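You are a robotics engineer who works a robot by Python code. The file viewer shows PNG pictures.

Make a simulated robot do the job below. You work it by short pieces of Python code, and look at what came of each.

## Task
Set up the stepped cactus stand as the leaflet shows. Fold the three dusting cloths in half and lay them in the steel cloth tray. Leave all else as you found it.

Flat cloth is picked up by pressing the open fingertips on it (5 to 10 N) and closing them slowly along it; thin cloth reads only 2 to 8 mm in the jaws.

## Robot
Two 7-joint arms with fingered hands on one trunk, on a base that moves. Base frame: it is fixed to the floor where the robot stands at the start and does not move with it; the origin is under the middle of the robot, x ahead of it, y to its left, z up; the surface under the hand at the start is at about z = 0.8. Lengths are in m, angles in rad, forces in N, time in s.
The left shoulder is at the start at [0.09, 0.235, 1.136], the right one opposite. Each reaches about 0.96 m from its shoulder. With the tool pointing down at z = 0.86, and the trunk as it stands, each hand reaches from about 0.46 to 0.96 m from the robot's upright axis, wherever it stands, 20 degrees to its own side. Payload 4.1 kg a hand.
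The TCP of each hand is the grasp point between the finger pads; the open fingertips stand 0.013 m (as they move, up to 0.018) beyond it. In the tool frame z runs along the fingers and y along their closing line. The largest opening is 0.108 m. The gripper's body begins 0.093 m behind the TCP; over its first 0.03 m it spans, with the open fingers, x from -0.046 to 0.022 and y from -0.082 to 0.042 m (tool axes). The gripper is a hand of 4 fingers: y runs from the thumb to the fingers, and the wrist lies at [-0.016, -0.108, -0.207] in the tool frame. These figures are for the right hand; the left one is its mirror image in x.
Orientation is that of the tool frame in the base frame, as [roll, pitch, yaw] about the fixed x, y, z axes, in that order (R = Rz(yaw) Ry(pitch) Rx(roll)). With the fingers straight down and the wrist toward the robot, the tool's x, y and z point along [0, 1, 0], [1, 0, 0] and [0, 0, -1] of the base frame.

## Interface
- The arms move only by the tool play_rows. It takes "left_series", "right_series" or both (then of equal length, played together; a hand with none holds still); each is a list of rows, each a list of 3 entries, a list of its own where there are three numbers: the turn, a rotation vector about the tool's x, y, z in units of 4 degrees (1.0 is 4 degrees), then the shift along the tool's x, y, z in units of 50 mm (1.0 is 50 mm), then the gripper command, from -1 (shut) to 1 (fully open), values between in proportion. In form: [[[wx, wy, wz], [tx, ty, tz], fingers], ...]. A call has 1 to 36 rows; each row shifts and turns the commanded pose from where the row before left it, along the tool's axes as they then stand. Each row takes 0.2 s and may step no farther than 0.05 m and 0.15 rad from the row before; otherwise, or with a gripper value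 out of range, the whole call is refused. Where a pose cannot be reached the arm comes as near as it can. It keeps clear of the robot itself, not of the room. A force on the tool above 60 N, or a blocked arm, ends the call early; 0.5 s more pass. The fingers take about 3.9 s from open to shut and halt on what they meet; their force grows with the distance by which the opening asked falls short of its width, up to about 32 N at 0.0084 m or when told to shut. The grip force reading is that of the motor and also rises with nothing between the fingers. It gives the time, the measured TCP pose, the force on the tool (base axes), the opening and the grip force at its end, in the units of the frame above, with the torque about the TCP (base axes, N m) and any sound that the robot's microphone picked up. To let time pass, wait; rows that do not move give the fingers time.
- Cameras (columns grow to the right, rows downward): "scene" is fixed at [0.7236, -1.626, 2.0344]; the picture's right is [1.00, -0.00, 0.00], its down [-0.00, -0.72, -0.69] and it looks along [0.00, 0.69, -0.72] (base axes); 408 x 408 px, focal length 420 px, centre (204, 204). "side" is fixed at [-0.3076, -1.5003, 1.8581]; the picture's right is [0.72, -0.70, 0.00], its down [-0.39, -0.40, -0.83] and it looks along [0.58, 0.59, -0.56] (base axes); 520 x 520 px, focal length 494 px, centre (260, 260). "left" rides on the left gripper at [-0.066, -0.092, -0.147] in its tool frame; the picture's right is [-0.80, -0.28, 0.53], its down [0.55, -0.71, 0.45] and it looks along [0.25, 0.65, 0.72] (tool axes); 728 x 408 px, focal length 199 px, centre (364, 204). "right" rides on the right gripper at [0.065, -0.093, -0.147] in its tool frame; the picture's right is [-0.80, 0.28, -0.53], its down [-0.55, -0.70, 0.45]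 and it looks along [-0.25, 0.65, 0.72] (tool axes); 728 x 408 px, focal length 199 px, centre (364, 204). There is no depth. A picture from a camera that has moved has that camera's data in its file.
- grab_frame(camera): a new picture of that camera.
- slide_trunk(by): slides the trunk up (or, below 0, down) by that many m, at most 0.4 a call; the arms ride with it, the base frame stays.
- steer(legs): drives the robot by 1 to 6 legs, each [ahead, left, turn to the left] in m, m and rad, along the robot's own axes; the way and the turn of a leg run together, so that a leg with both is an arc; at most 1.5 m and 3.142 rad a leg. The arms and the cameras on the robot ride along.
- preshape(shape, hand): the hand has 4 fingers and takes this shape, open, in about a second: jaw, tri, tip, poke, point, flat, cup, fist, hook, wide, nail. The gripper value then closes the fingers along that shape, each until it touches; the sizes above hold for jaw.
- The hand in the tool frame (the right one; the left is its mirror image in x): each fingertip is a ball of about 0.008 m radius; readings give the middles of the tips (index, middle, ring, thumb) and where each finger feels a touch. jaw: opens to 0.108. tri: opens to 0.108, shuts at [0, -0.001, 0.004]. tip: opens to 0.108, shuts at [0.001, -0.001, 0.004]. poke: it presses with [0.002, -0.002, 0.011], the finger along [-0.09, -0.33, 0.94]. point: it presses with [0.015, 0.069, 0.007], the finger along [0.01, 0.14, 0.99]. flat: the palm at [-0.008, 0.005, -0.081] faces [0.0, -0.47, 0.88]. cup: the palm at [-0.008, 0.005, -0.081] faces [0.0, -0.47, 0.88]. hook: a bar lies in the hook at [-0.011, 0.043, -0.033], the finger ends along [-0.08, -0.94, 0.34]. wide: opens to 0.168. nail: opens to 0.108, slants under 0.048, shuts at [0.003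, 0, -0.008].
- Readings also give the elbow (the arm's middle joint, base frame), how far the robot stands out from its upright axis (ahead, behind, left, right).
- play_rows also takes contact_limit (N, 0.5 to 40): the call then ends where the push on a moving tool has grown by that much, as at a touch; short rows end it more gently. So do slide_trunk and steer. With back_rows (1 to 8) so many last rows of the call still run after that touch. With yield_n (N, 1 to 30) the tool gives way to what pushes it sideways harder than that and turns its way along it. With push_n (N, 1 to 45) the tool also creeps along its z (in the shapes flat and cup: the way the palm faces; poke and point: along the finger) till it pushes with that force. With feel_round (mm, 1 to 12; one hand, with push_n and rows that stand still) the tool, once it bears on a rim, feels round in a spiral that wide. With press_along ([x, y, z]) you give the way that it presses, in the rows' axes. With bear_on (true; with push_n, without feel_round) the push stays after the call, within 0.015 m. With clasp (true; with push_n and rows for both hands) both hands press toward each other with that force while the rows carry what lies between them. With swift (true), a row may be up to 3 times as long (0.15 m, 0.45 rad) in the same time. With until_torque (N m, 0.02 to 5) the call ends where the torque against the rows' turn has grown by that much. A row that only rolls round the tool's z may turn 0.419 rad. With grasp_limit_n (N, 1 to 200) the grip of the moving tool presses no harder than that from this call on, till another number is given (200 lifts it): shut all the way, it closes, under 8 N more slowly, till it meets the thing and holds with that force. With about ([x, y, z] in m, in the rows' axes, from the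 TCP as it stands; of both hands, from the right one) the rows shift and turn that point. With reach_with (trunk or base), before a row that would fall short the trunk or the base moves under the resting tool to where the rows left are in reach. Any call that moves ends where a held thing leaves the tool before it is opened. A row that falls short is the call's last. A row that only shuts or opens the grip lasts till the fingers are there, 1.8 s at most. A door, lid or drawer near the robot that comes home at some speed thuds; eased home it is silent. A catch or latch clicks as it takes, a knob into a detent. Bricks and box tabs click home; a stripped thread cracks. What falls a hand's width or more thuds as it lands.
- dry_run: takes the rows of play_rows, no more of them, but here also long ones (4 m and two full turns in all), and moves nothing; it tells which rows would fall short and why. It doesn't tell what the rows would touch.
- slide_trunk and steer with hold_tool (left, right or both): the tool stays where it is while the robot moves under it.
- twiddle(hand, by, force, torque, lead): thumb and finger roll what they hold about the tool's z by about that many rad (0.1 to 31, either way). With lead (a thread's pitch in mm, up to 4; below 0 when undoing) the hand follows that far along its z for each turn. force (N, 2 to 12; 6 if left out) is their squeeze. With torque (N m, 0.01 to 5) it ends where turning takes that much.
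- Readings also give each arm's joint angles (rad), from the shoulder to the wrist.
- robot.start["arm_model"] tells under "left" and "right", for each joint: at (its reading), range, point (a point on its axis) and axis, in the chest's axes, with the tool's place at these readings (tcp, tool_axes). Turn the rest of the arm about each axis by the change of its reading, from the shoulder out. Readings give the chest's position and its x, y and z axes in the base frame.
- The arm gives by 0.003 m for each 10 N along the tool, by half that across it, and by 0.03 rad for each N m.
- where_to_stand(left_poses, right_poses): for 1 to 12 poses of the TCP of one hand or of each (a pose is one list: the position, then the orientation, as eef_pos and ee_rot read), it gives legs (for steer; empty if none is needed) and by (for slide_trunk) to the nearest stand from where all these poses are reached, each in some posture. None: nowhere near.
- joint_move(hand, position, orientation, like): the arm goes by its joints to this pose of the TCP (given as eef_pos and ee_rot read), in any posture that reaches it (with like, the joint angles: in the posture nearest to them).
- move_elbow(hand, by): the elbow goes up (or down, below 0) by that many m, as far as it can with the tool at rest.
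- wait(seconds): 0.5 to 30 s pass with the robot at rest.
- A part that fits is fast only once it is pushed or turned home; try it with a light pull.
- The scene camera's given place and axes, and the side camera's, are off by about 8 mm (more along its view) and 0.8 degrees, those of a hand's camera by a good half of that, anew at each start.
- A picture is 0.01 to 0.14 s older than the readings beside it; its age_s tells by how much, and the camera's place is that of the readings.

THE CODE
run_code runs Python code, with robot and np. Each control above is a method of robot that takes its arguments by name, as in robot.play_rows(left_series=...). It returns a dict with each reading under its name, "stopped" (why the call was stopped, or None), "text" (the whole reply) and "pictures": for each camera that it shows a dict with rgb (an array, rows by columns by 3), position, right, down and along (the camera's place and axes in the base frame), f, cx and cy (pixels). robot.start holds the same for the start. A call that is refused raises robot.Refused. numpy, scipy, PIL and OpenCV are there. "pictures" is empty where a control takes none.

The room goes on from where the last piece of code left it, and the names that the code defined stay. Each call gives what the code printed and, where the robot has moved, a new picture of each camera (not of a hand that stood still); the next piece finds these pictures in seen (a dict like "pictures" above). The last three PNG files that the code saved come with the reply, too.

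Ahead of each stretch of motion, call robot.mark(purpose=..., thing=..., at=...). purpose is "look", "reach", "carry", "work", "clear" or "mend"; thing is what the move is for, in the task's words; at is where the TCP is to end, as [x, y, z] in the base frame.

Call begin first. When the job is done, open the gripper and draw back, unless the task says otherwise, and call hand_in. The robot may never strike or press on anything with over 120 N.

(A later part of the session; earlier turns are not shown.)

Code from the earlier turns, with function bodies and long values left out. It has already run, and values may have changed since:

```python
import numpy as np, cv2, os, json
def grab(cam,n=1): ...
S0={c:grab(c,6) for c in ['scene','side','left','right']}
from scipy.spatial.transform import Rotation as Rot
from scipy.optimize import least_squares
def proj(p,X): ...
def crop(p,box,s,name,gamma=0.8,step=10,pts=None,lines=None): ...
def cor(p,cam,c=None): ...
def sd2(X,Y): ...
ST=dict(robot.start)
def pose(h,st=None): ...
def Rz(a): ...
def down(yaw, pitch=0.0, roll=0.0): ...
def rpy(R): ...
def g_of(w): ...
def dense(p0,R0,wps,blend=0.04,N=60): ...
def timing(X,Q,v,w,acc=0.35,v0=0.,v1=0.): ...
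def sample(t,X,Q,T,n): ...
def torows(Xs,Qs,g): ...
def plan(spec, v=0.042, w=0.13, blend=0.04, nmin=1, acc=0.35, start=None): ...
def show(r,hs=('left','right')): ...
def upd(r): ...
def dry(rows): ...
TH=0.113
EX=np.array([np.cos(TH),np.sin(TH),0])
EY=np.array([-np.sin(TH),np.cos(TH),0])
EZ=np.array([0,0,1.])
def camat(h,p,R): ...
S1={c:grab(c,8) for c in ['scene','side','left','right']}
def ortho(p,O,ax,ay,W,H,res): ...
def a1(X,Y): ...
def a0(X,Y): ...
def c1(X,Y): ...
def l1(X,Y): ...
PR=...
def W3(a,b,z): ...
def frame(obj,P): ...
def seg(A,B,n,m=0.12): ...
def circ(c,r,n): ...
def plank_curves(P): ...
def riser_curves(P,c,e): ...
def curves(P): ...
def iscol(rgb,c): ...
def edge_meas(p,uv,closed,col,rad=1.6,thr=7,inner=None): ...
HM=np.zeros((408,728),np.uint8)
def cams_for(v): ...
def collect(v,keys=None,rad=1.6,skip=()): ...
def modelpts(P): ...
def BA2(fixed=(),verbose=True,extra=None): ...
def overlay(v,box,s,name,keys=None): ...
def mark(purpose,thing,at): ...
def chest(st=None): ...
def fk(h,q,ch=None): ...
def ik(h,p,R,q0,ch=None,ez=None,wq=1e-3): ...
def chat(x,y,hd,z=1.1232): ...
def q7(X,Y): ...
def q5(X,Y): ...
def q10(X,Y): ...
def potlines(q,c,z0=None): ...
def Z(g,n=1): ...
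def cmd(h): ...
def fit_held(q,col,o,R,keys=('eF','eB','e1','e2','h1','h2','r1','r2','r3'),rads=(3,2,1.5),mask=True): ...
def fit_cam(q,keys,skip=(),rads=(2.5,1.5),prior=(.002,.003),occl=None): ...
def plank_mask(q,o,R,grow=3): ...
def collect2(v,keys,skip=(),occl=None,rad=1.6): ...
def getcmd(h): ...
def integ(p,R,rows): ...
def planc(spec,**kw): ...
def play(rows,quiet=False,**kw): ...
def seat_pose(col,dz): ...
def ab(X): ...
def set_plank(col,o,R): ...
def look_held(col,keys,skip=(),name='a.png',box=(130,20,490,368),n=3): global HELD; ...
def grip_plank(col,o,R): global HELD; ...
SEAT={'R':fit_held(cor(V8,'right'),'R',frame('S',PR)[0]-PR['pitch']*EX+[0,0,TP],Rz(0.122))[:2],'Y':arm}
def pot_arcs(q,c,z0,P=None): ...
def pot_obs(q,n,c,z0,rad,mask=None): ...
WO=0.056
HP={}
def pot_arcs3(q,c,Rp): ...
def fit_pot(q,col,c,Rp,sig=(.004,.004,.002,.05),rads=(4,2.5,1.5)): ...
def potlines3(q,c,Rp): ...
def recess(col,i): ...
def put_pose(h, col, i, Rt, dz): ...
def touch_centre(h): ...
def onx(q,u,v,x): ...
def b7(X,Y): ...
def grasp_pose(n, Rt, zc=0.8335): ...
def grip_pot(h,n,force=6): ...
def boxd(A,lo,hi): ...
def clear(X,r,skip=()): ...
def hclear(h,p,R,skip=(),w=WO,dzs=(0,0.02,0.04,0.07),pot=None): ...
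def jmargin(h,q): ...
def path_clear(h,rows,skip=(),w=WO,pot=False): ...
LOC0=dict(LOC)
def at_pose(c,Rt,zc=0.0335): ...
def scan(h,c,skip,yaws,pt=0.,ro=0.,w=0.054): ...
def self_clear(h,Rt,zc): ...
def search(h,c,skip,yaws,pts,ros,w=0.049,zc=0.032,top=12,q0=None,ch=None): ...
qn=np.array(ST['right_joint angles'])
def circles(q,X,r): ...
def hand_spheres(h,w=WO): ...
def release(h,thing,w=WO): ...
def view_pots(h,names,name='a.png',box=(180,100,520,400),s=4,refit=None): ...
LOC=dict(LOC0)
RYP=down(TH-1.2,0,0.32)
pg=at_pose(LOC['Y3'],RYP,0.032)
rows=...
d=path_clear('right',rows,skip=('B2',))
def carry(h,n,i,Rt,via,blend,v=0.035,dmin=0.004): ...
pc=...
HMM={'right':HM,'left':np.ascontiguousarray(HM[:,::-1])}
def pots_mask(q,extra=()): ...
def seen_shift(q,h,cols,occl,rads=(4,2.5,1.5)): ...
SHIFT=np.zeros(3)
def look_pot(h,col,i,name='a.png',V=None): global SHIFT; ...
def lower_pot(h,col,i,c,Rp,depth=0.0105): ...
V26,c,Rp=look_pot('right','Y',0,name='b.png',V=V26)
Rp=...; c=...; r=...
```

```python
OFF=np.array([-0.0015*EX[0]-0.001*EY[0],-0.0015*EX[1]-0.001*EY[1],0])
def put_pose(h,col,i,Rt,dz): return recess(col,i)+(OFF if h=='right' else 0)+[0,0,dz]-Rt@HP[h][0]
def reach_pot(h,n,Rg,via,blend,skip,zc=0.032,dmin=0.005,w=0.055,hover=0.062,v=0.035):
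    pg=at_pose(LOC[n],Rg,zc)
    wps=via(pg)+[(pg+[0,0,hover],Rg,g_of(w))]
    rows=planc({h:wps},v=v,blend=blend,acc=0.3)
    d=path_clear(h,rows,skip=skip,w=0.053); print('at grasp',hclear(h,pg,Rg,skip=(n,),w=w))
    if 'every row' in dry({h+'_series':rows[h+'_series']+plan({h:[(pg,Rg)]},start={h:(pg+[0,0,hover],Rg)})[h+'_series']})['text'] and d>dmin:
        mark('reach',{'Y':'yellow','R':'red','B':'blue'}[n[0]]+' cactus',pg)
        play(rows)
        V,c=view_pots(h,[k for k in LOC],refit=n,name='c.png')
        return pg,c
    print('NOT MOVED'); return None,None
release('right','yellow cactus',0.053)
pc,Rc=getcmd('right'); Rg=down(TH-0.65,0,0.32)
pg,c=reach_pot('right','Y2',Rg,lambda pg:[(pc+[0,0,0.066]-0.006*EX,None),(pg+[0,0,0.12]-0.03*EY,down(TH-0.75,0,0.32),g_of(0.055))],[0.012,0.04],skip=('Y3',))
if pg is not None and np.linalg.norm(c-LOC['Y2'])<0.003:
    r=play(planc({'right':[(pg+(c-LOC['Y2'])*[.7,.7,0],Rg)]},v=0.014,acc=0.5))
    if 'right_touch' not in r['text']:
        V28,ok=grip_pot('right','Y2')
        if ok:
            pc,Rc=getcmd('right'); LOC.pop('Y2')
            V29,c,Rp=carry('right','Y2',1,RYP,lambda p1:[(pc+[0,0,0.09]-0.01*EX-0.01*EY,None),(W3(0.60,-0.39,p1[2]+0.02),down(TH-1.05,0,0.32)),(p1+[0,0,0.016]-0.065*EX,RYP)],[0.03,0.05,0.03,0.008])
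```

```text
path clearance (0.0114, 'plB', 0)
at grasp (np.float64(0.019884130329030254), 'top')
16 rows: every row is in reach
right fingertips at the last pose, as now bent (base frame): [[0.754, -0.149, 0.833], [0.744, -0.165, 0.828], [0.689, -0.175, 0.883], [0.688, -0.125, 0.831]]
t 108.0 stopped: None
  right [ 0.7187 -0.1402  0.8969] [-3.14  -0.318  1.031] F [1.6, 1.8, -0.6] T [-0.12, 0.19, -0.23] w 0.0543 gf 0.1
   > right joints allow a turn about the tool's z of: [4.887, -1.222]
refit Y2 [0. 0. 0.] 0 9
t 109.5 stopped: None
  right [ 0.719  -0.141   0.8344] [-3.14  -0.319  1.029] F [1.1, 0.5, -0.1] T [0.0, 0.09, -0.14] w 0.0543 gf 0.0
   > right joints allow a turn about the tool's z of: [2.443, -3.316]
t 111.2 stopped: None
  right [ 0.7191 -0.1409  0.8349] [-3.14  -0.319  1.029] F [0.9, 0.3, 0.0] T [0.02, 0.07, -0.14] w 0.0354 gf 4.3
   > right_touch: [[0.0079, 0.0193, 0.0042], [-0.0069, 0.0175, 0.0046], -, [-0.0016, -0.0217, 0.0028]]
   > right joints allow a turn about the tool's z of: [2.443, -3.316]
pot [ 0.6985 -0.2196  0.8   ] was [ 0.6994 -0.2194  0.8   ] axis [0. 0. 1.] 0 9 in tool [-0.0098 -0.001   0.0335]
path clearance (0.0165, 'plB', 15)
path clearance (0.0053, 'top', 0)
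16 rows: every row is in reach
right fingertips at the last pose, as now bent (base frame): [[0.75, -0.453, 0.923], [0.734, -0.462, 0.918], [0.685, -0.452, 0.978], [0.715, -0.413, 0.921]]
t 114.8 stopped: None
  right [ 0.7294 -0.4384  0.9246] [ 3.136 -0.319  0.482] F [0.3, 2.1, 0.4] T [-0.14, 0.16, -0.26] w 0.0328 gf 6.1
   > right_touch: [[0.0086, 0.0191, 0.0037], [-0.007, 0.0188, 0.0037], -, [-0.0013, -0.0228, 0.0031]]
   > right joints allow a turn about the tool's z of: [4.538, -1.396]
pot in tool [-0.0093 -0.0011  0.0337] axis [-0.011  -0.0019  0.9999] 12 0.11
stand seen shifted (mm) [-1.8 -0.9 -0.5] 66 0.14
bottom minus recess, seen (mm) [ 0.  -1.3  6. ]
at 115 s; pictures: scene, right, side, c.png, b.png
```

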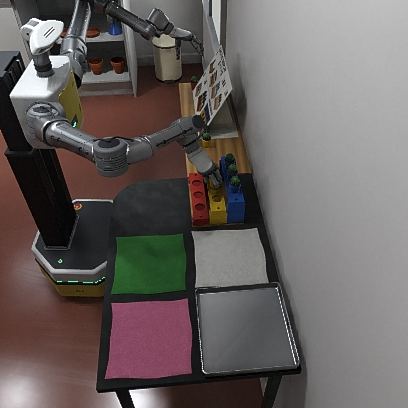

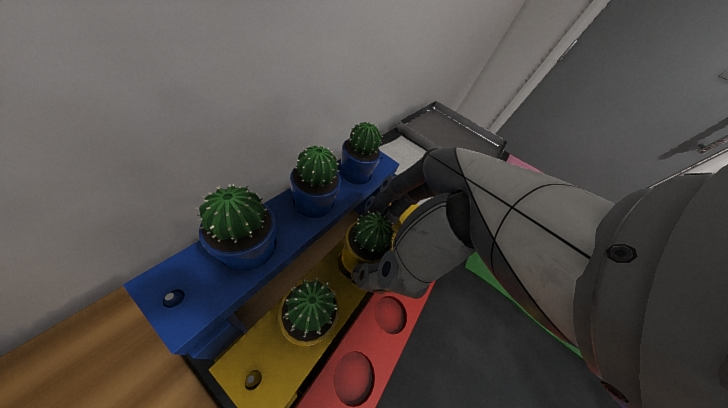

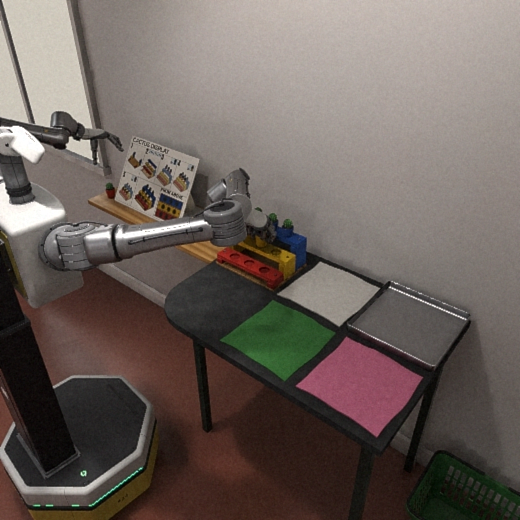

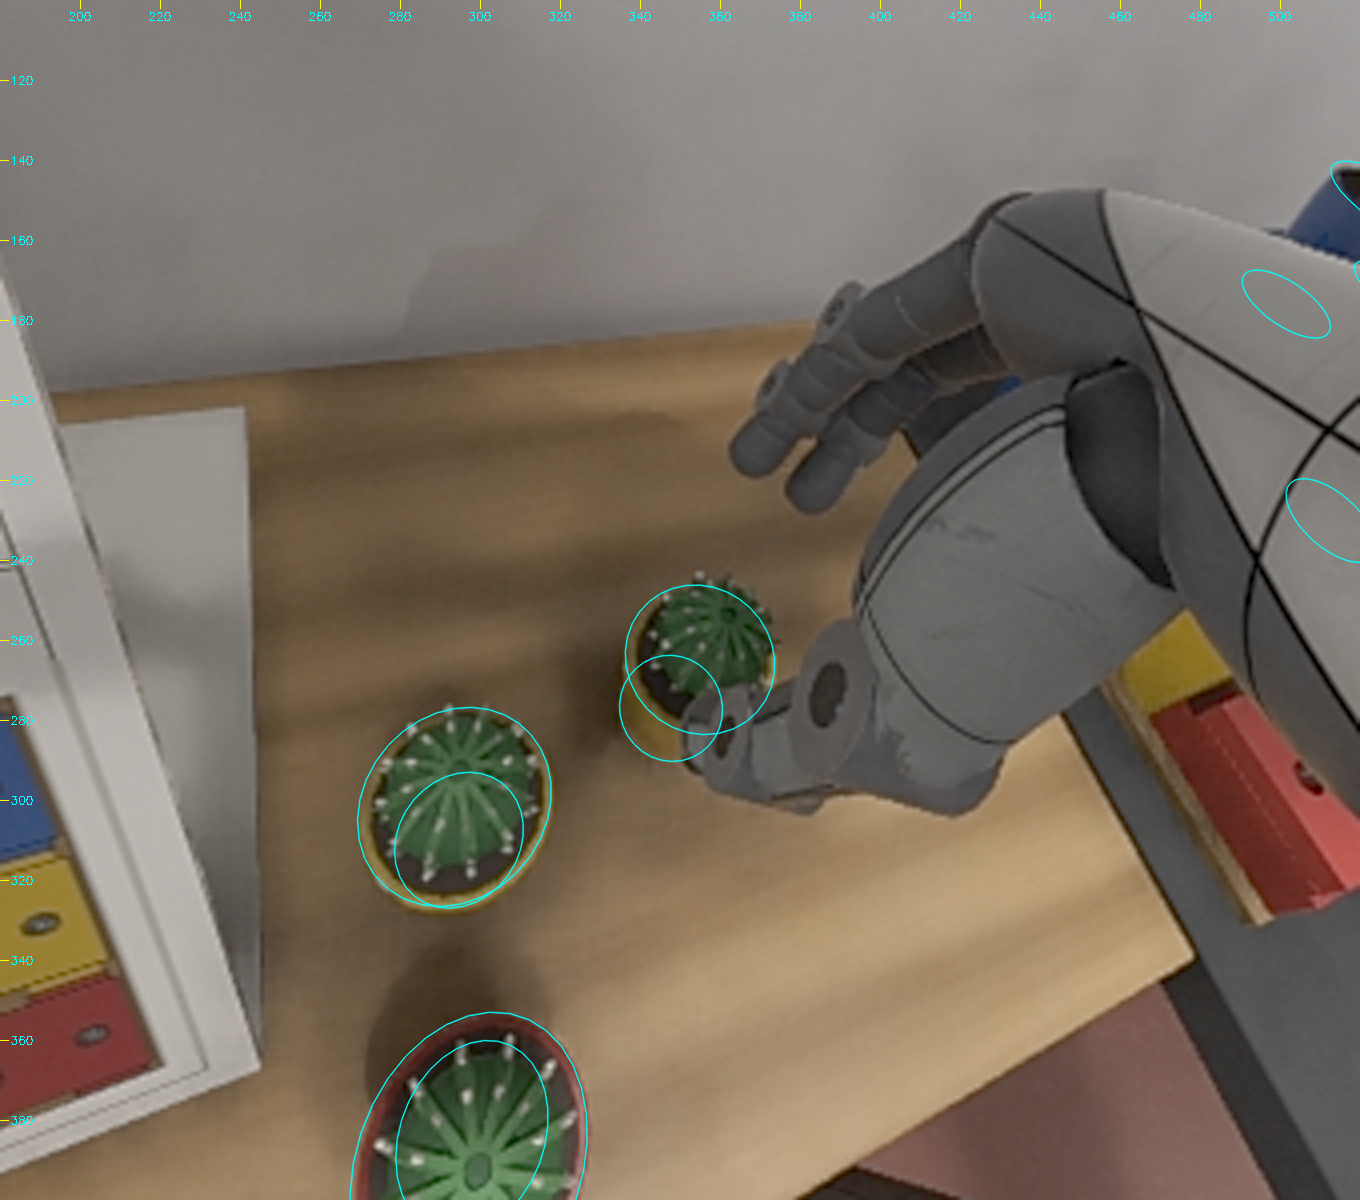

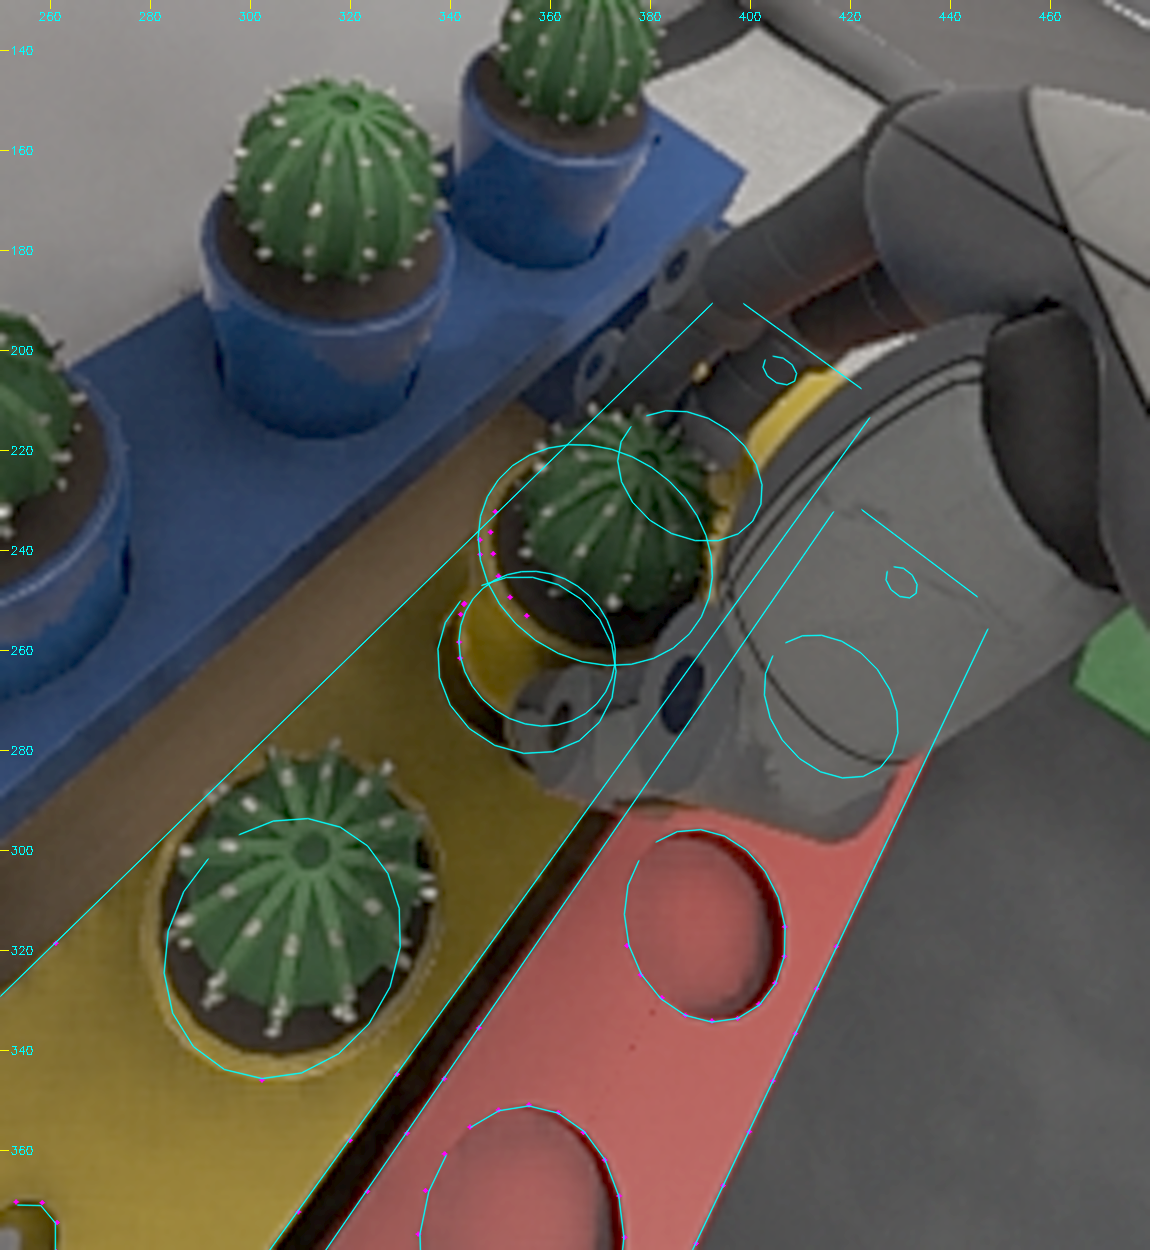

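```python
r=lower_pot('right','Y',1,c,Rp)
V30,c,Rp=look_pot('right','Y',1)
LOC['Y2']=recess('Y',1)-[0,0,.01]
LOC['Y1']=LOC['Y1']-0.001*EX
def parts(h,p,R,skip,w):
    S=hand_spheres(h,w); X=p+S[:,:3]@R.T; o={}
    for nm,sl in(('thumb',slice(0,15)),('index',slice(15,30)),('mid',slice(30,45)),('ring',slice(45,60)),('palm',slice(60,70)),('cam',slice(70,75))):
        d,k=clear(np.vstack([X[sl]+[0,0,z] for z in(0,.01,.02,.04,.06)]),np.tile(S[sl,3],5),skip); o[nm]=(round(float(d)*1000),k)
    return o
for yw in(-1.1,-1.0,-0.9,-0.8,-0.7,0.43):
    for pt,ro in((0,0.32),(0,0.2),(-0.12,0.32)):
        Rt=down(TH+yw,pt,ro); print(yw,pt,ro,parts('right',at_pose(LOC['Y1'],Rt,0.033),Rt,('Y1',),0.053))
```

```text
t 115.9 stopped: None
  right [ 0.7294 -0.4364  0.9088] [ 3.14  -0.323  0.481] F [1.3, 0.5, 2.1] T [-0.02, 0.27, -0.09] w 0.0328 gf 6.5
   > right_touch: [[0.0083, 0.0183, 0.0041], [-0.0069, 0.0178, 0.0042], -, [-0.001, -0.022, 0.0025]]
   > right joints allow a turn about the tool's z of: [4.538, -1.396]
pot in tool [-0.0093 -0.0011  0.0337] axis [-0.0128 -0.0071  0.9999] 4 9
stand seen shifted (mm) [-1.8 -0.8 -0.3] 64 0.16
bottom minus recess, seen (mm) [ 0.3  0.7 -9.9]
-1.1 0 0.32 {'thumb': (4, 'leaf'), 'index': (27, 'top'), 'mid': (21, 'top'), 'ring': (8, 'R1'), 'palm': (43, 'R1'), 'cam': (76, 'leaf')}
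-1.1 0 0.2 {'thumb': (4, 'leaf'), 'index': (25, 'top'), 'mid': (22, 'top'), 'ring': (12, 'R1'), 'palm': (49, 'R1'), 'cam': (59, 'leaf')}
-1.1 -0.12 0.32 {'thumb': (6, 'leaf'), 'index': (22, 'top'), 'mid': (17, 'top'), 'ring': (12, 'R1'), 'palm': (48, 'R1'), 'cam': (73, 'leaf')}
-1.0 0 0.32 {'thumb': (6, 'R1'), 'index': (27, 'top'), 'mid': (21, 'top'), 'ring': (12, 'R1'), 'palm': (45, 'R1'), 'cam': (84, 'leaf')}
-1.0 0 0.2 {'thumb': (7, 'leaf'), 'index': (25, 'top'), 'mid': (22, 'top'), 'ring': (15, 'R1'), 'palm': (50, 'R1'), 'cam': (68, 'leaf')}
-1.0 -0.12 0.32 {'thumb': (7, 'R1'), 'index': (22, 'top'), 'mid': (17, 'top'), 'ring': (16, 'R1'), 'palm': (50, 'R1'), 'cam': (79, 'leaf')}
-0.9 0 0.32 {'thumb': (2, 'R1'), 'index': (27, 'top'), 'mid': (21, 'top'), 'ring': (15, 'R1'), 'palm': (47, 'R1'), 'cam': (91, 'leaf')}
-0.9 0 0.2 {'thumb': (6, 'R1'), 'index': (25, 'top'), 'mid': (22, 'top'), 'ring': (18, 'R1'), 'palm': (51, 'R1'), 'cam': (76, 'leaf')}
-0.9 -0.12 0.32 {'thumb': (4, 'R1'), 'index': (22, 'top'), 'mid': (17, 'top'), 'ring': (20, 'R1'), 'palm': (53, 'R1'), 'cam': (85, 'leaf')}
-0.8 0 0.32 {'thumb': (-2, 'R1'), 'index': (27, 'top'), 'mid': (21, 'top'), 'ring': (19, 'R1'), 'palm': (49, 'R1'), 'cam': (98, 'leaf')}
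-0.8 0 0.2 {'thumb': (2, 'R1'), 'index': (25, 'top'), 'mid': (22, 'top'), 'ring': (21, 'R1'), 'palm': (53, 'R1'), 'cam': (84, 'leaf')}
-0.8 -0.12 0.32 {'thumb': (0, 'R1'), 'index': (22, 'top'), 'mid': (17, 'top'), 'ring': (24, 'R1'), 'palm': (55, 'R1'), 'cam': (91, 'leaf')}
-0.7 0 0.32 {'thumb': (-6, 'R1'), 'index': (27, 'top'), 'mid': (21, 'top'), 'ring': (23, 'R1'), 'palm': (50, 'R1'), 'cam': (105, 'leaf')}
-0.7 0 0.2 {'thumb': (-2, 'R1'), 'index': (25, 'top'), 'mid': (22, 'top'), 'ring': (24, 'R1'), 'palm': (54, 'R1'), 'cam': (92, 'leaf')}
-0.7 -0.12 0.32 {'thumb': (-3, 'R1'), 'index': (22, 'top'), 'mid': (17, 'top'), 'ring': (28, 'R1'), 'palm': (57, 'R1'), 'cam': (96, 'leaf')}
0.43 0 0.32 {'thumb': (10, 'R1'), 'index': (12, 'leaf'), 'mid': (21, 'top'), 'ring': (55, 'top'), 'palm': (53, 'leaf'), 'cam': (113, 'R1')}
0.43 0 0.2 {'thumb': (8, 'R1'), 'index': (10, 'leaf'), 'mid': (22, 'top'), 'ring': (55, 'leaf'), 'palm': (42, 'leaf'), 'cam': (109, 'R1')}
0.43 -0.12 0.32 {'thumb': (10, 'R1'), 'index': (11, 'leaf'), 'mid': (17, 'top'), 'ring': (52, 'top'), 'palm': (47, 'leaf'), 'cam': (119, 'R1')}
at 116 s; pictures: scene, right, side, a.png
```

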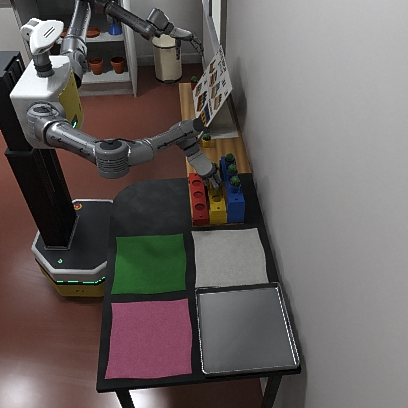

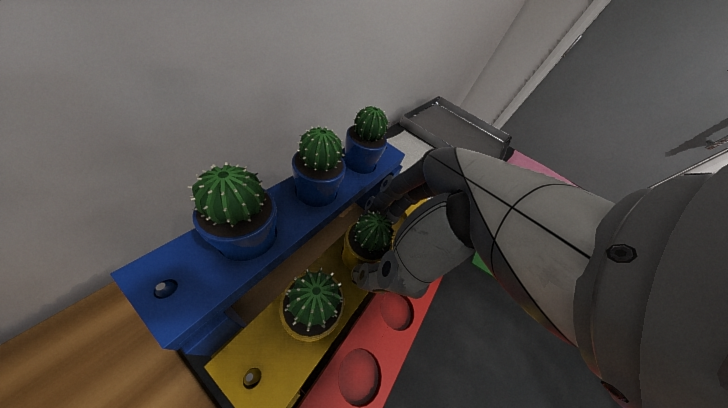

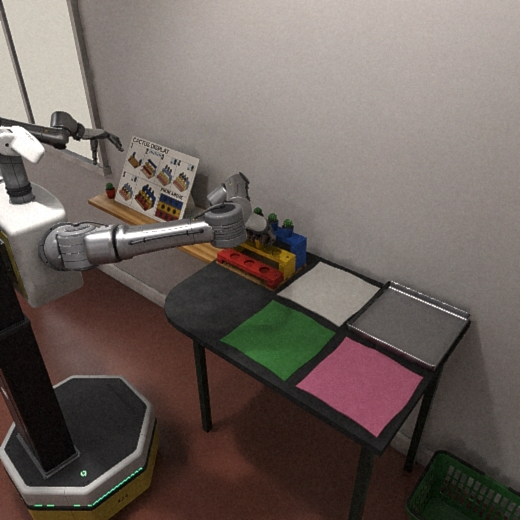

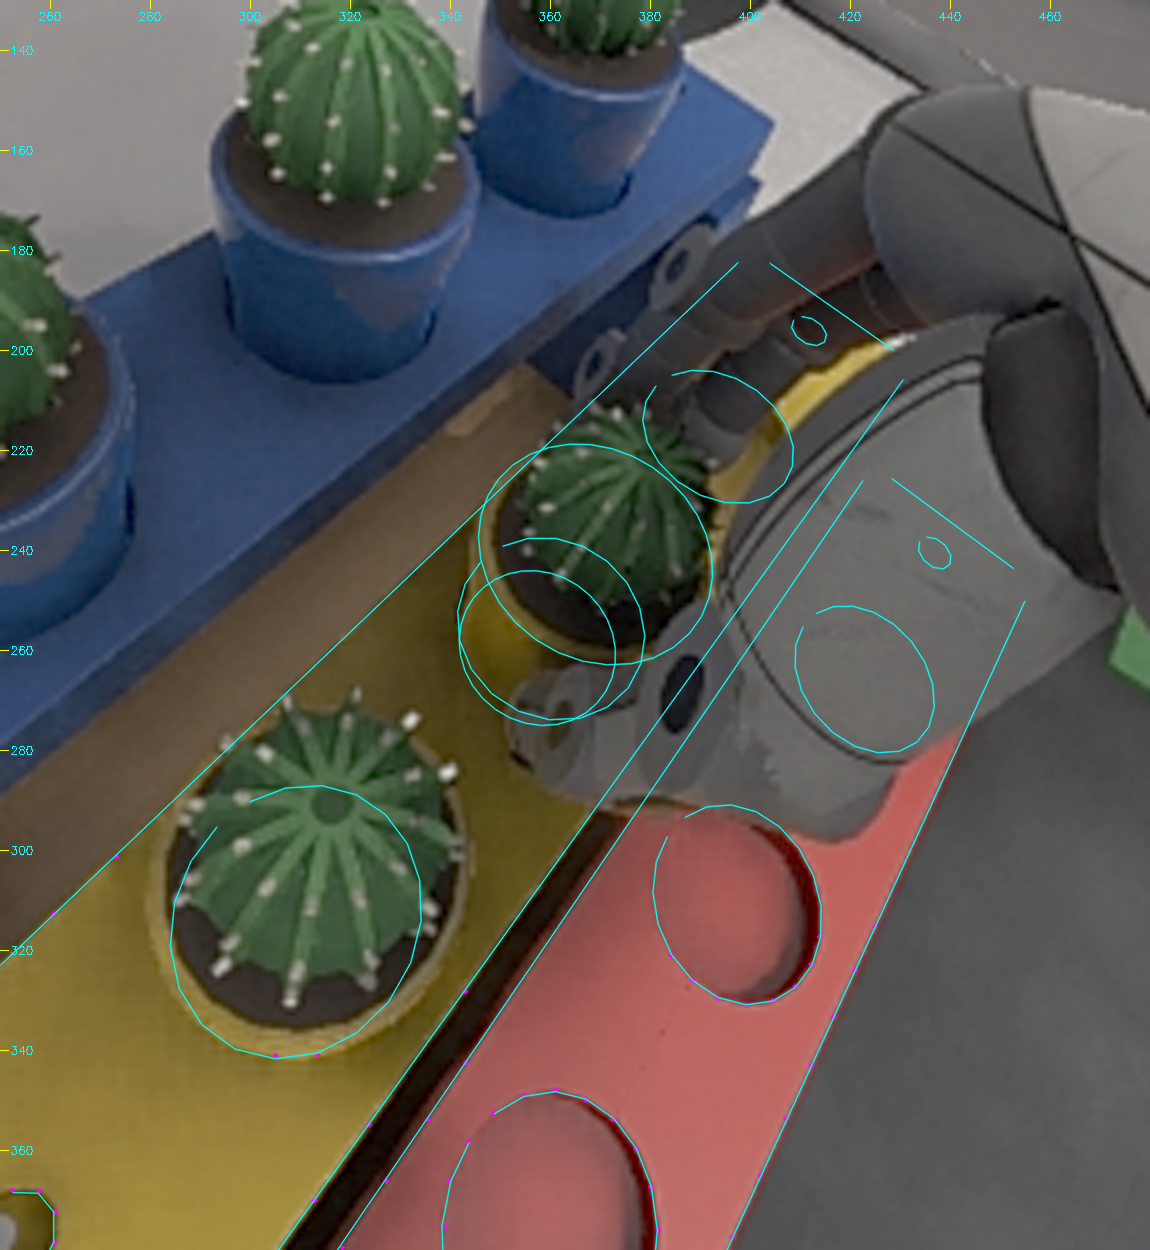

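```python
def iscol(rgb,c):
    r,g,b=rgb[...,0]+1.,rgb[...,1]+1.,rgb[...,2]+1.
    if c=='R': return (r>1.6*g)&(r>1.6*b)&(r>35)
    if c=='Y': return (g>2.0*b)&(g>0.66*r)&(r>40)
    if c=='B': return (b>1.45*r)&(b>30)
release('right','yellow cactus',0.052)
pc,Rc=getcmd('right'); Rg=down(TH-1.02,0,0.32)
pg,c=reach_pot('right','Y1',Rg,lambda pg:[(pc+[0,0,0.07]-0.008*EX,None),(pc+[0,0,0.075]+0.1*EY-0.02*EX,None),(pg+[0,0,0.115]-0.03*EY,Rg,g_of(0.054))],[0.012,0.04,0.04],skip=('Y2',),w=0.054,zc=0.033)
print(ST['right_joint angles'],ST['right_fingertips'])
```

```text
path clearance (0.0093, 'Y3', 0)
at grasp (np.float64(0.006425412195722671), 'leaf')
20 rows: every row is in reach
right fingertips at the last pose, as now bent (base frame): [[0.721, -0.095, 0.834], [0.708, -0.106, 0.828], [0.652, -0.096, 0.884], [0.669, -0.048, 0.832]]
t 121.0 stopped: None
  right [ 0.6919 -0.0742  0.8973] [-3.138 -0.319  0.659] F [1.0, 2.0, -0.7] T [-0.26, 0.14, -0.28] w 0.0521 gf 0.3
   > right joints allow a turn about the tool's z of: [4.712, -3.84]
refit Y1 [0.     0.0002 0.    ] 19 0.14
[1.644, 0.318, -1.424, 1.314, -2.145, 1.63, -0.792] [[0.0094, 0.034, 0.0051], [-0.0089, 0.0359, 0.0047], [-0.0268, -0.0071, -0.0599], [-0.0031, -0.0354, 0.0027]]
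at 121 s; pictures: scene, right, side, c.png
```

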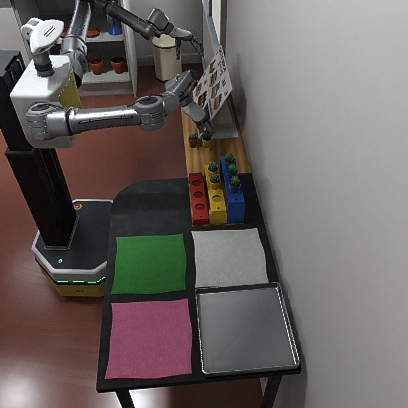

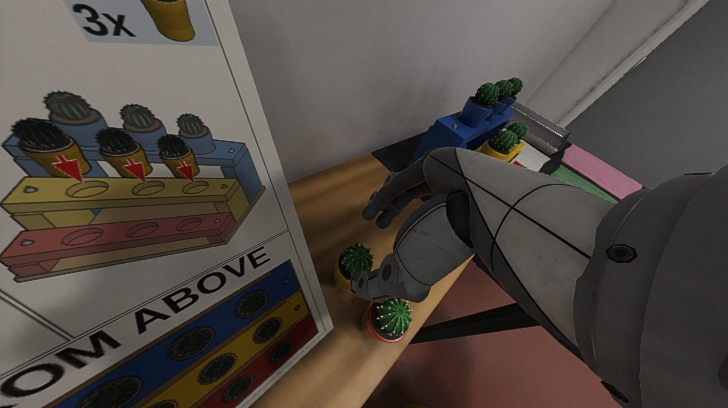

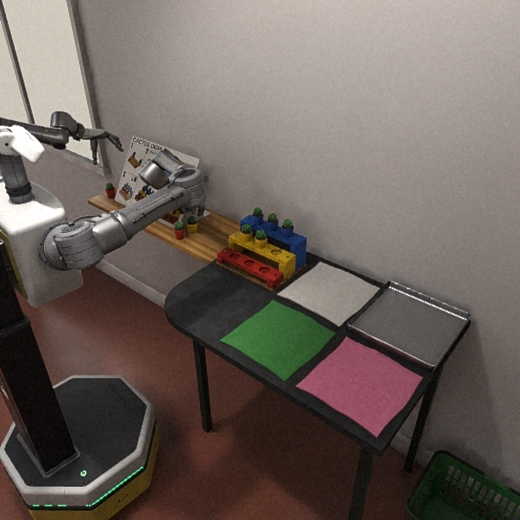

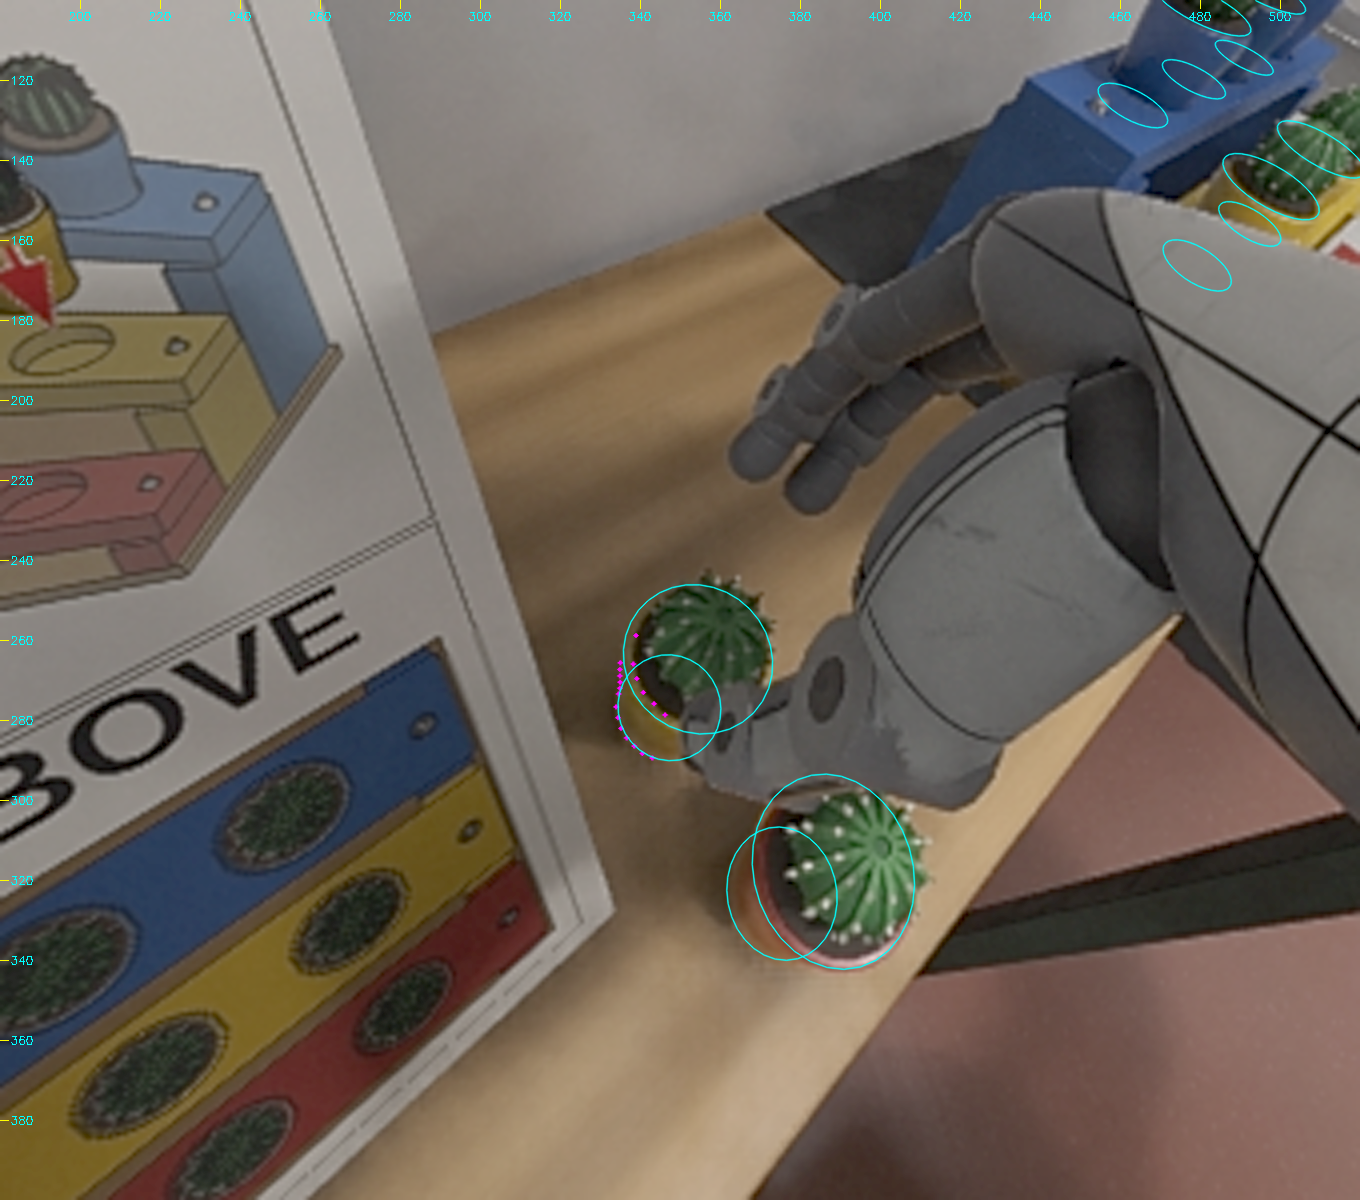

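```python
r=play(planc({'right':[(pg+Rg@[0,0.001,0],Rg)]},v=0.012,acc=0.5))
if 'right_touch' not in r['text']:
    V31,ok=grip_pot('right','Y1')
    if ok:
        pc,Rc=getcmd('right'); LOC.pop('Y1')
        V32,c,Rp=carry('right','Y1',2,RYP,lambda p1:[(pc+[0,0,0.085]-0.012*EY,None),(W3(0.605,-0.38,p1[2]+0.02),RYP),(p1+[0,0,0.016]-0.07*EX,RYP)],[0.025,0.06,0.03,0.008])
        if V32 is not None and np.linalg.norm((c-recess('Y',2)-SHIFT)[:2])<0.004 and Rp[2,2]>0.994:
            r=lower_pot('right','Y',2,c,Rp)
            V33,c,Rp=look_pot('right','Y',2)
            LOC['Y1']=recess('Y',2)-[0,0,.01]
```

```text
t 122.7 stopped: None
  right [ 0.6933 -0.0753  0.8358] [-3.138 -0.319  0.659] F [0.9, 1.4, 0.2] T [-0.04, 0.19, -0.32] w 0.0521 gf 0.0
   > right joints allow a turn about the tool's z of: [4.712, -3.665]
t 124.4 stopped: None
  right [ 0.6933 -0.0755  0.8362] [-3.138 -0.319  0.659] F [0.9, 1.4, 0.3] T [-0.03, 0.18, -0.32] w 0.0317 gf 4.7
   > right_touch: [[0.0091, 0.0183, 0.0042], [-0.0068, 0.0158, 0.0037], -, [-0.0016, -0.0233, 0.0028]]
   > right joints allow a turn about the tool's z of: [4.712, -3.665]
pot [ 0.6811 -0.1508  0.8   ] was [ 0.6817 -0.1511  0.8   ] axis [-0.0044  0.0009  1.    ] 13 0.22 in tool [-0.0095 -0.0016  0.035 ]
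path clearance (0.0077, 'R1', 0)
path clearance (0.0048, 'top', 0)
20 rows: every row is in reach
right fingertips at the last pose, as now bent (base frame): [[0.758, -0.521, 0.924], [0.741, -0.529, 0.919], [0.693, -0.52, 0.98], [0.723, -0.481, 0.922]]
t 128.9 stopped: None
  right [ 0.7372 -0.5065  0.9255] [ 3.138 -0.319  0.485] F [1.2, 1.4, -0.3] T [-0.17, 0.26, -0.26] w 0.0319 gf 6.0
   > right_touch: [[0.009, 0.0175, 0.0045], [-0.0069, 0.0172, 0.0036], -, [-0.0006, -0.0235, 0.0028]]
   > right joints allow a turn about the tool's z of: [4.712, -1.222]
pot in tool [-0.0096 -0.0018  0.035 ] axis [-0.0108 -0.0007  0.9999] 17 0.11
stand seen shifted (mm) [-1.8 -0.6  0. ] 59 0.12
bottom minus recess, seen (mm) [-0.6 -1.5  5.2]
t 130.2 stopped: None
  right [ 0.7385 -0.5049  0.9101] [ 3.138 -0.319  0.485] F [1.4, 1.0, -0.1] T [-0.05, 0.32, -0.24] w 0.0319 gf 6.5
   > right_touch: [[0.0091, 0.0183, 0.0032], [-0.0071, 0.017, 0.0038], -, [-0.0005, -0.0233, 0.0032]]
   > right joints allow a turn about the tool's z of: [4.712, -1.222]
pot in tool [-0.0096 -0.0017  0.035 ] axis [-0.0133  0.0003  0.9999] 12 0.17
stand seen shifted (mm) [-1.8 -0.5 -0.1] 60 0.13
bottom minus recess, seen (mm) [  1.   -0.2 -10.1]
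at 130 s; pictures: scene, right, side, b.png, a.png
```

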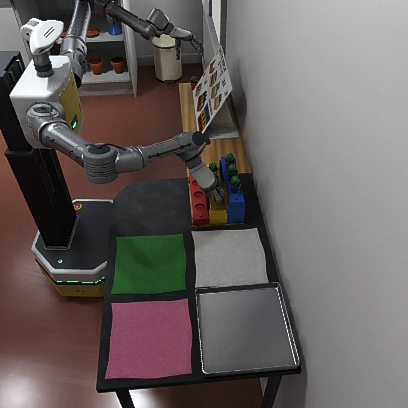

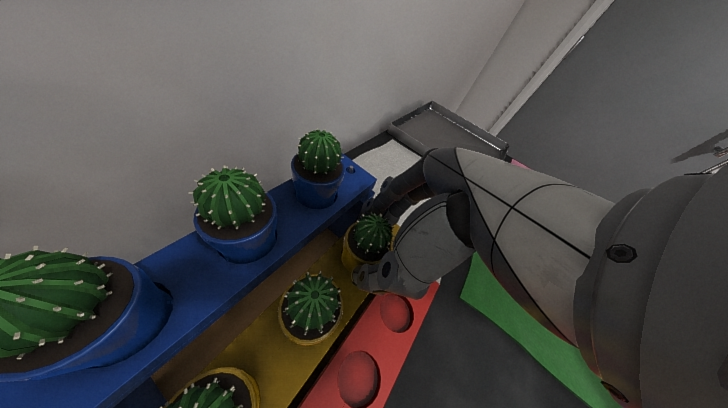

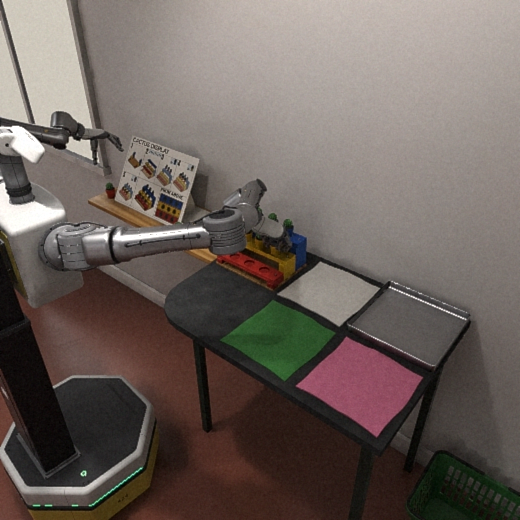

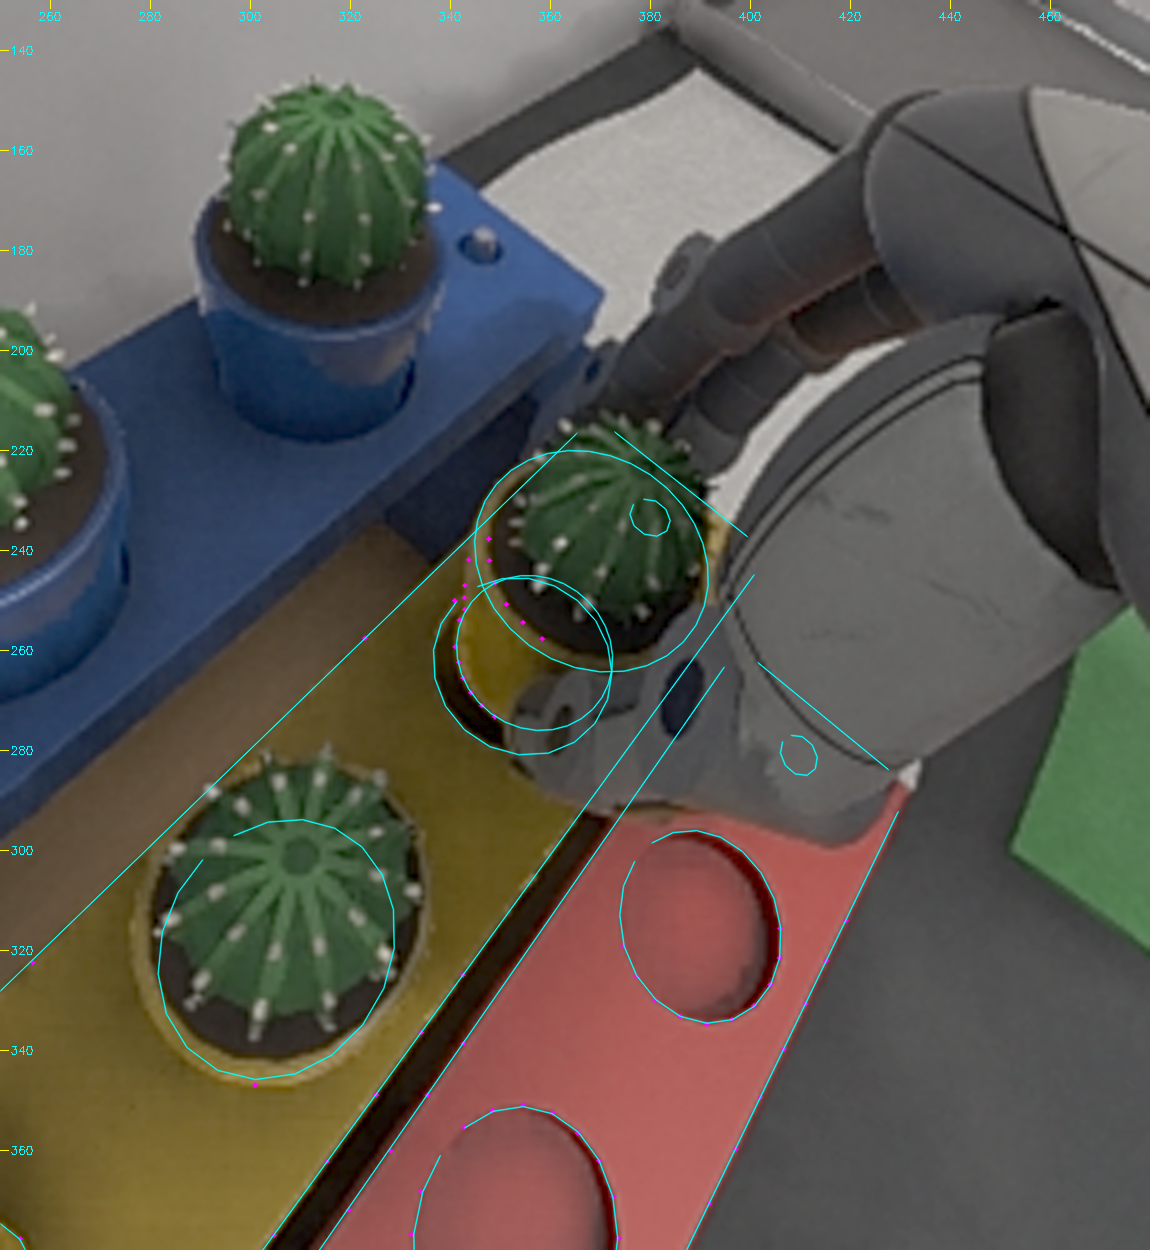

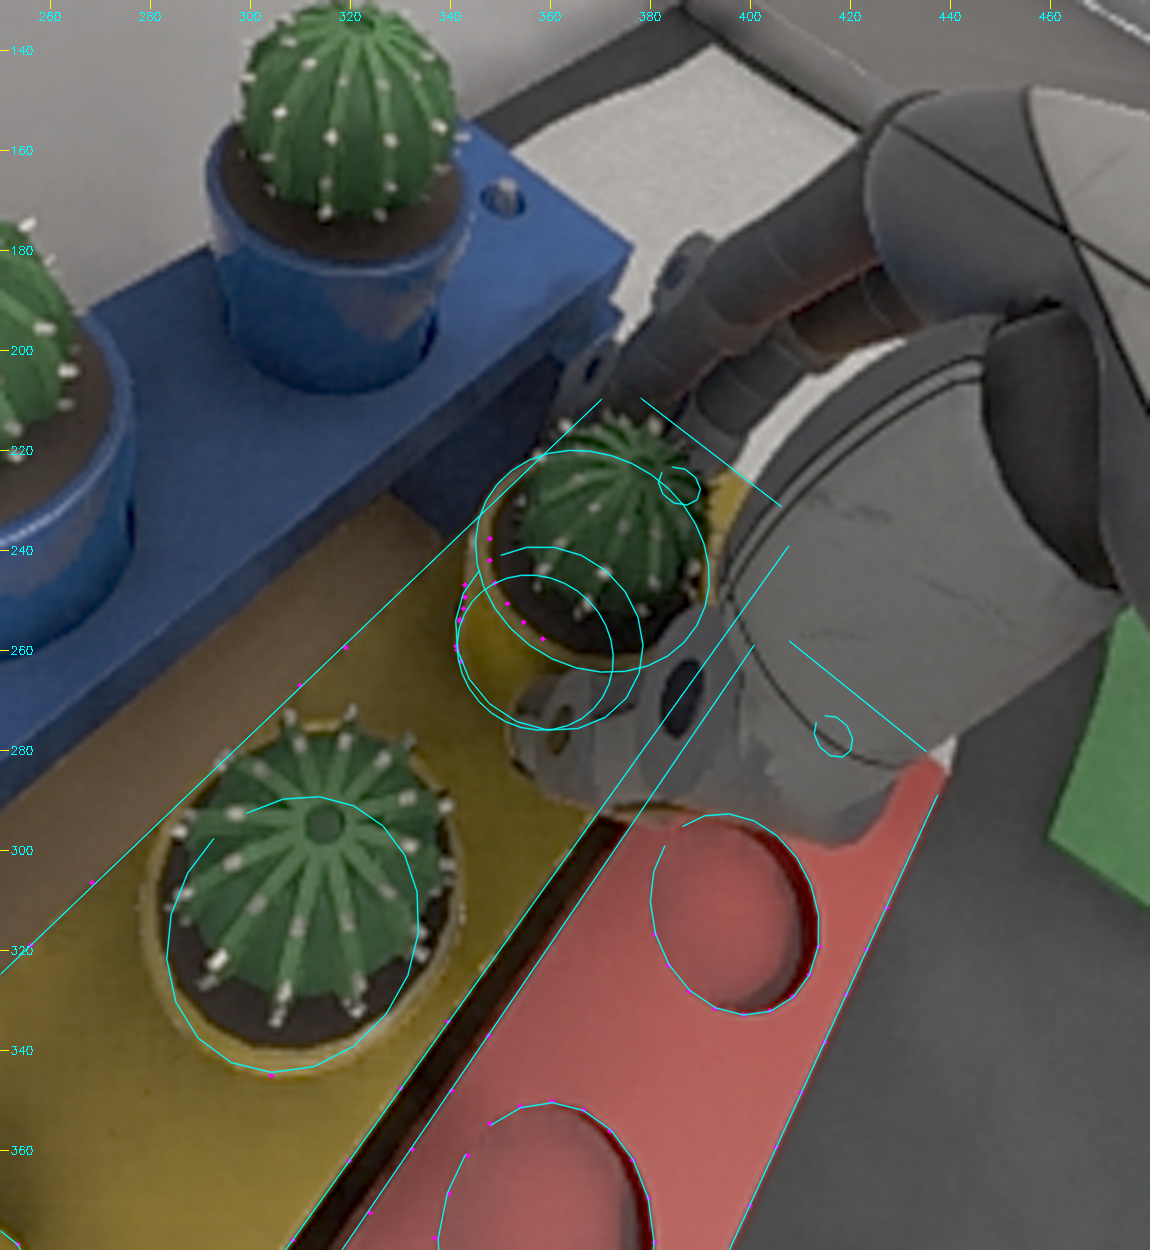

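```python
LOC1=dict(LOC)
ql=np.array(ST['left_joint angles'])
def best_yaw(h,c,skip,yaws,pt,ro,w,zc):
    return max((hclear(h,at_pose(c,down(TH+y,pt,ro),zc),down(TH+y,pt,ro),skip=skip,w=w)+(round(float(y),2),) for y in yaws),key=lambda o:o[0])
for pt in(-0.15,0,0.15):
    for ro in(-0.15,0,0.15,0.3,0.45):
        LOC=dict(LOC1); o=[]
        o.append(best_yaw('left',LOC['R2'],('R2',),np.arange(-0.6,0.8,0.1),pt,ro,0.055,0.034))
        o.append(best_yaw('left',LOC['R3'],('R3','R2'),np.arange(-0.8,0.8,0.1),pt,ro,0.055,0.034))
        o.append(best_yaw('left',recess('R',0)-[0,0,.01],(),np.arange(-1.7,-0.9,0.05),pt,ro,0.052,0.034))
        LOC['R1']=recess('R',0)-[0,0,.01]
        o.append(best_yaw('left',recess('R',1)-[0,0,.01],(),np.arange(-1.7,-0.9,0.05),pt,ro,0.051,0.034))
        print(pt,ro,'self',round(self_clear('left',down(0,pt,ro),0.034)*1000),[(round(float(d)*1000),k,y) for d,k,y in o])
LOC=dict(LOC1)
for i in range(3):
    for ro in(0,0.3):
        Rt=down(TH-1.25,0,ro); qq,e,J=ik('left',at_pose(recess('R',i)-[0,0,.01],Rt),Rt,ql); print(i,ro,qq.round(2),round(e,4),J[3].round(2))
```

```text
-0.15 -0.15 self 3 [(18, 'top', -0.0), (7, 'leaf', 0.3), (2, 'Y3', -1.7), (2, 'Y2', -1.7)]
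-0.15 0 self 3 [(19, 'top', 0.1), (4, 'leaf', 0.2), (9, 'Y3', -1.7), (2, 'R1', -1.3)]
-0.15 0.15 self 3 [(18, 'top', 0.4), (1, 'leaf', -0.2), (8, 'plR', -1.7), (6, 'plY', -1.25)]
-0.15 0.3 self 3 [(17, 'top', 0.7), (-15, 'leaf', -0.3), (7, 'plR', -1.7), (6, 'R1', -1.25)]
-0.15 0.45 self 3 [(0, 'leaf', 0.7), (-31, 'leaf', -0.4), (6, 'plR', -1.7), (6, 'plR', -1.3)]
0 -0.15 self 7 [(23, 'top', 0.1), (15, 'wall', 0.4), (1, 'Y3', -1.55), (-1, 'R1', -1.7)]
0 0 self 6 [(25, 'top', 0.2), (10, 'wall', 0.2), (8, 'Y3', -1.6), (0, 'R1', -1.2)]
0 0.15 self 6 [(23, 'top', 0.6), (6, 'leaf', -0.1), (13, 'plR', -1.7), (3, 'R1', -1.2)]
0 0.3 self 5 [(16, 'leaf', 0.7), (-10, 'leaf', -0.2), (12, 'plR', -1.7), (5, 'R1', -1.2)]
0 0.45 self 4 [(1, 'leaf', 0.7), (-22, 'leaf', -0.8), (11, 'plR', -1.7), (7, 'plY', -1.15)]
0.15 -0.15 self 6 [(20, 'top', -0.0), (20, 'wall', 0.3), (0, 'Y3', -1.65), (-4, 'R1', -1.7)]
0.15 0 self 6 [(21, 'top', 0.1), (15, 'wall', 0.1), (8, 'Y3', -1.6), (1, 'plY', -1.1)]
0.15 0.15 self 6 [(21, 'top', 0.5), (8, 'leaf', -0.1), (11, 'plR', -1.7), (3, 'plY', -1.1)]
0.15 0.3 self 5 [(12, 'leaf', 0.7), (-6, 'leaf', -0.2), (12, 'plR', -1.7), (5, 'plY', -1.1)]
0.15 0.45 self 4 [(-1, 'leaf', 0.7), (-16, 'leaf', -0.8), (12, 'plR', -1.7), (7, 'R1', -1.15)]
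0 0 [ 1.36  0.22 -1.2   1.41  1.14 -0.99  0.33] 0.0 [0.48 0.04 1.06]
0 0.3 [ 1.38  0.21 -1.32  1.52  0.8  -1.07  0.48] 0.0 [0.48 0.03 1.06]
1 0 [ 1.43  0.03 -1.19  1.13  1.18 -0.97  0.25] 0.0 [ 0.47 -0.04  1.07]
1 0.3 [ 1.45  0.03 -1.32  1.26  0.85 -1.01  0.44] 0.0 [ 0.47 -0.04  1.07]
2 0 [ 1.56 -0.27 -1.09  0.61  1.29 -0.92 -0.01] 0.0 [ 0.42 -0.15  1.09]
2 0.3 [ 1.54 -0.21 -1.31  0.87  0.96 -0.92  0.3 ] 0.0 [ 0.43 -0.13  1.08]
at 130 s; pictures: none, as the robot has not moved
```

```python
A_=S0['right']['rgb']; B_=S1['left']['rgb'][:,::-1]
crop({'rgb':A_},(330,130,728,408),3.5,'a.png',gamma=0.55,step=20)
crop({'rgb':np.ascontiguousarray(B_)},(330,130,728,408),3.5,'b.png',gamma=0.5,step=20)
qr=camat('right',np.zeros(3),np.eye(3)); ql_=camat('left',np.zeros(3),np.eye(3))
print(qr['position'],ql_['position'],qr['along'],ql_['along'],qr['right'],ql_['right'])
```

```text
[ 0.0691 -0.0948 -0.146 ] [-0.0672 -0.093  -0.1482] [-0.2452  0.6509  0.7185] [0.2481 0.654  0.7147] [-0.803   0.279  -0.5267] [-0.7941 -0.2853  0.5367]
at 130 s; pictures: a.png, b.png
```

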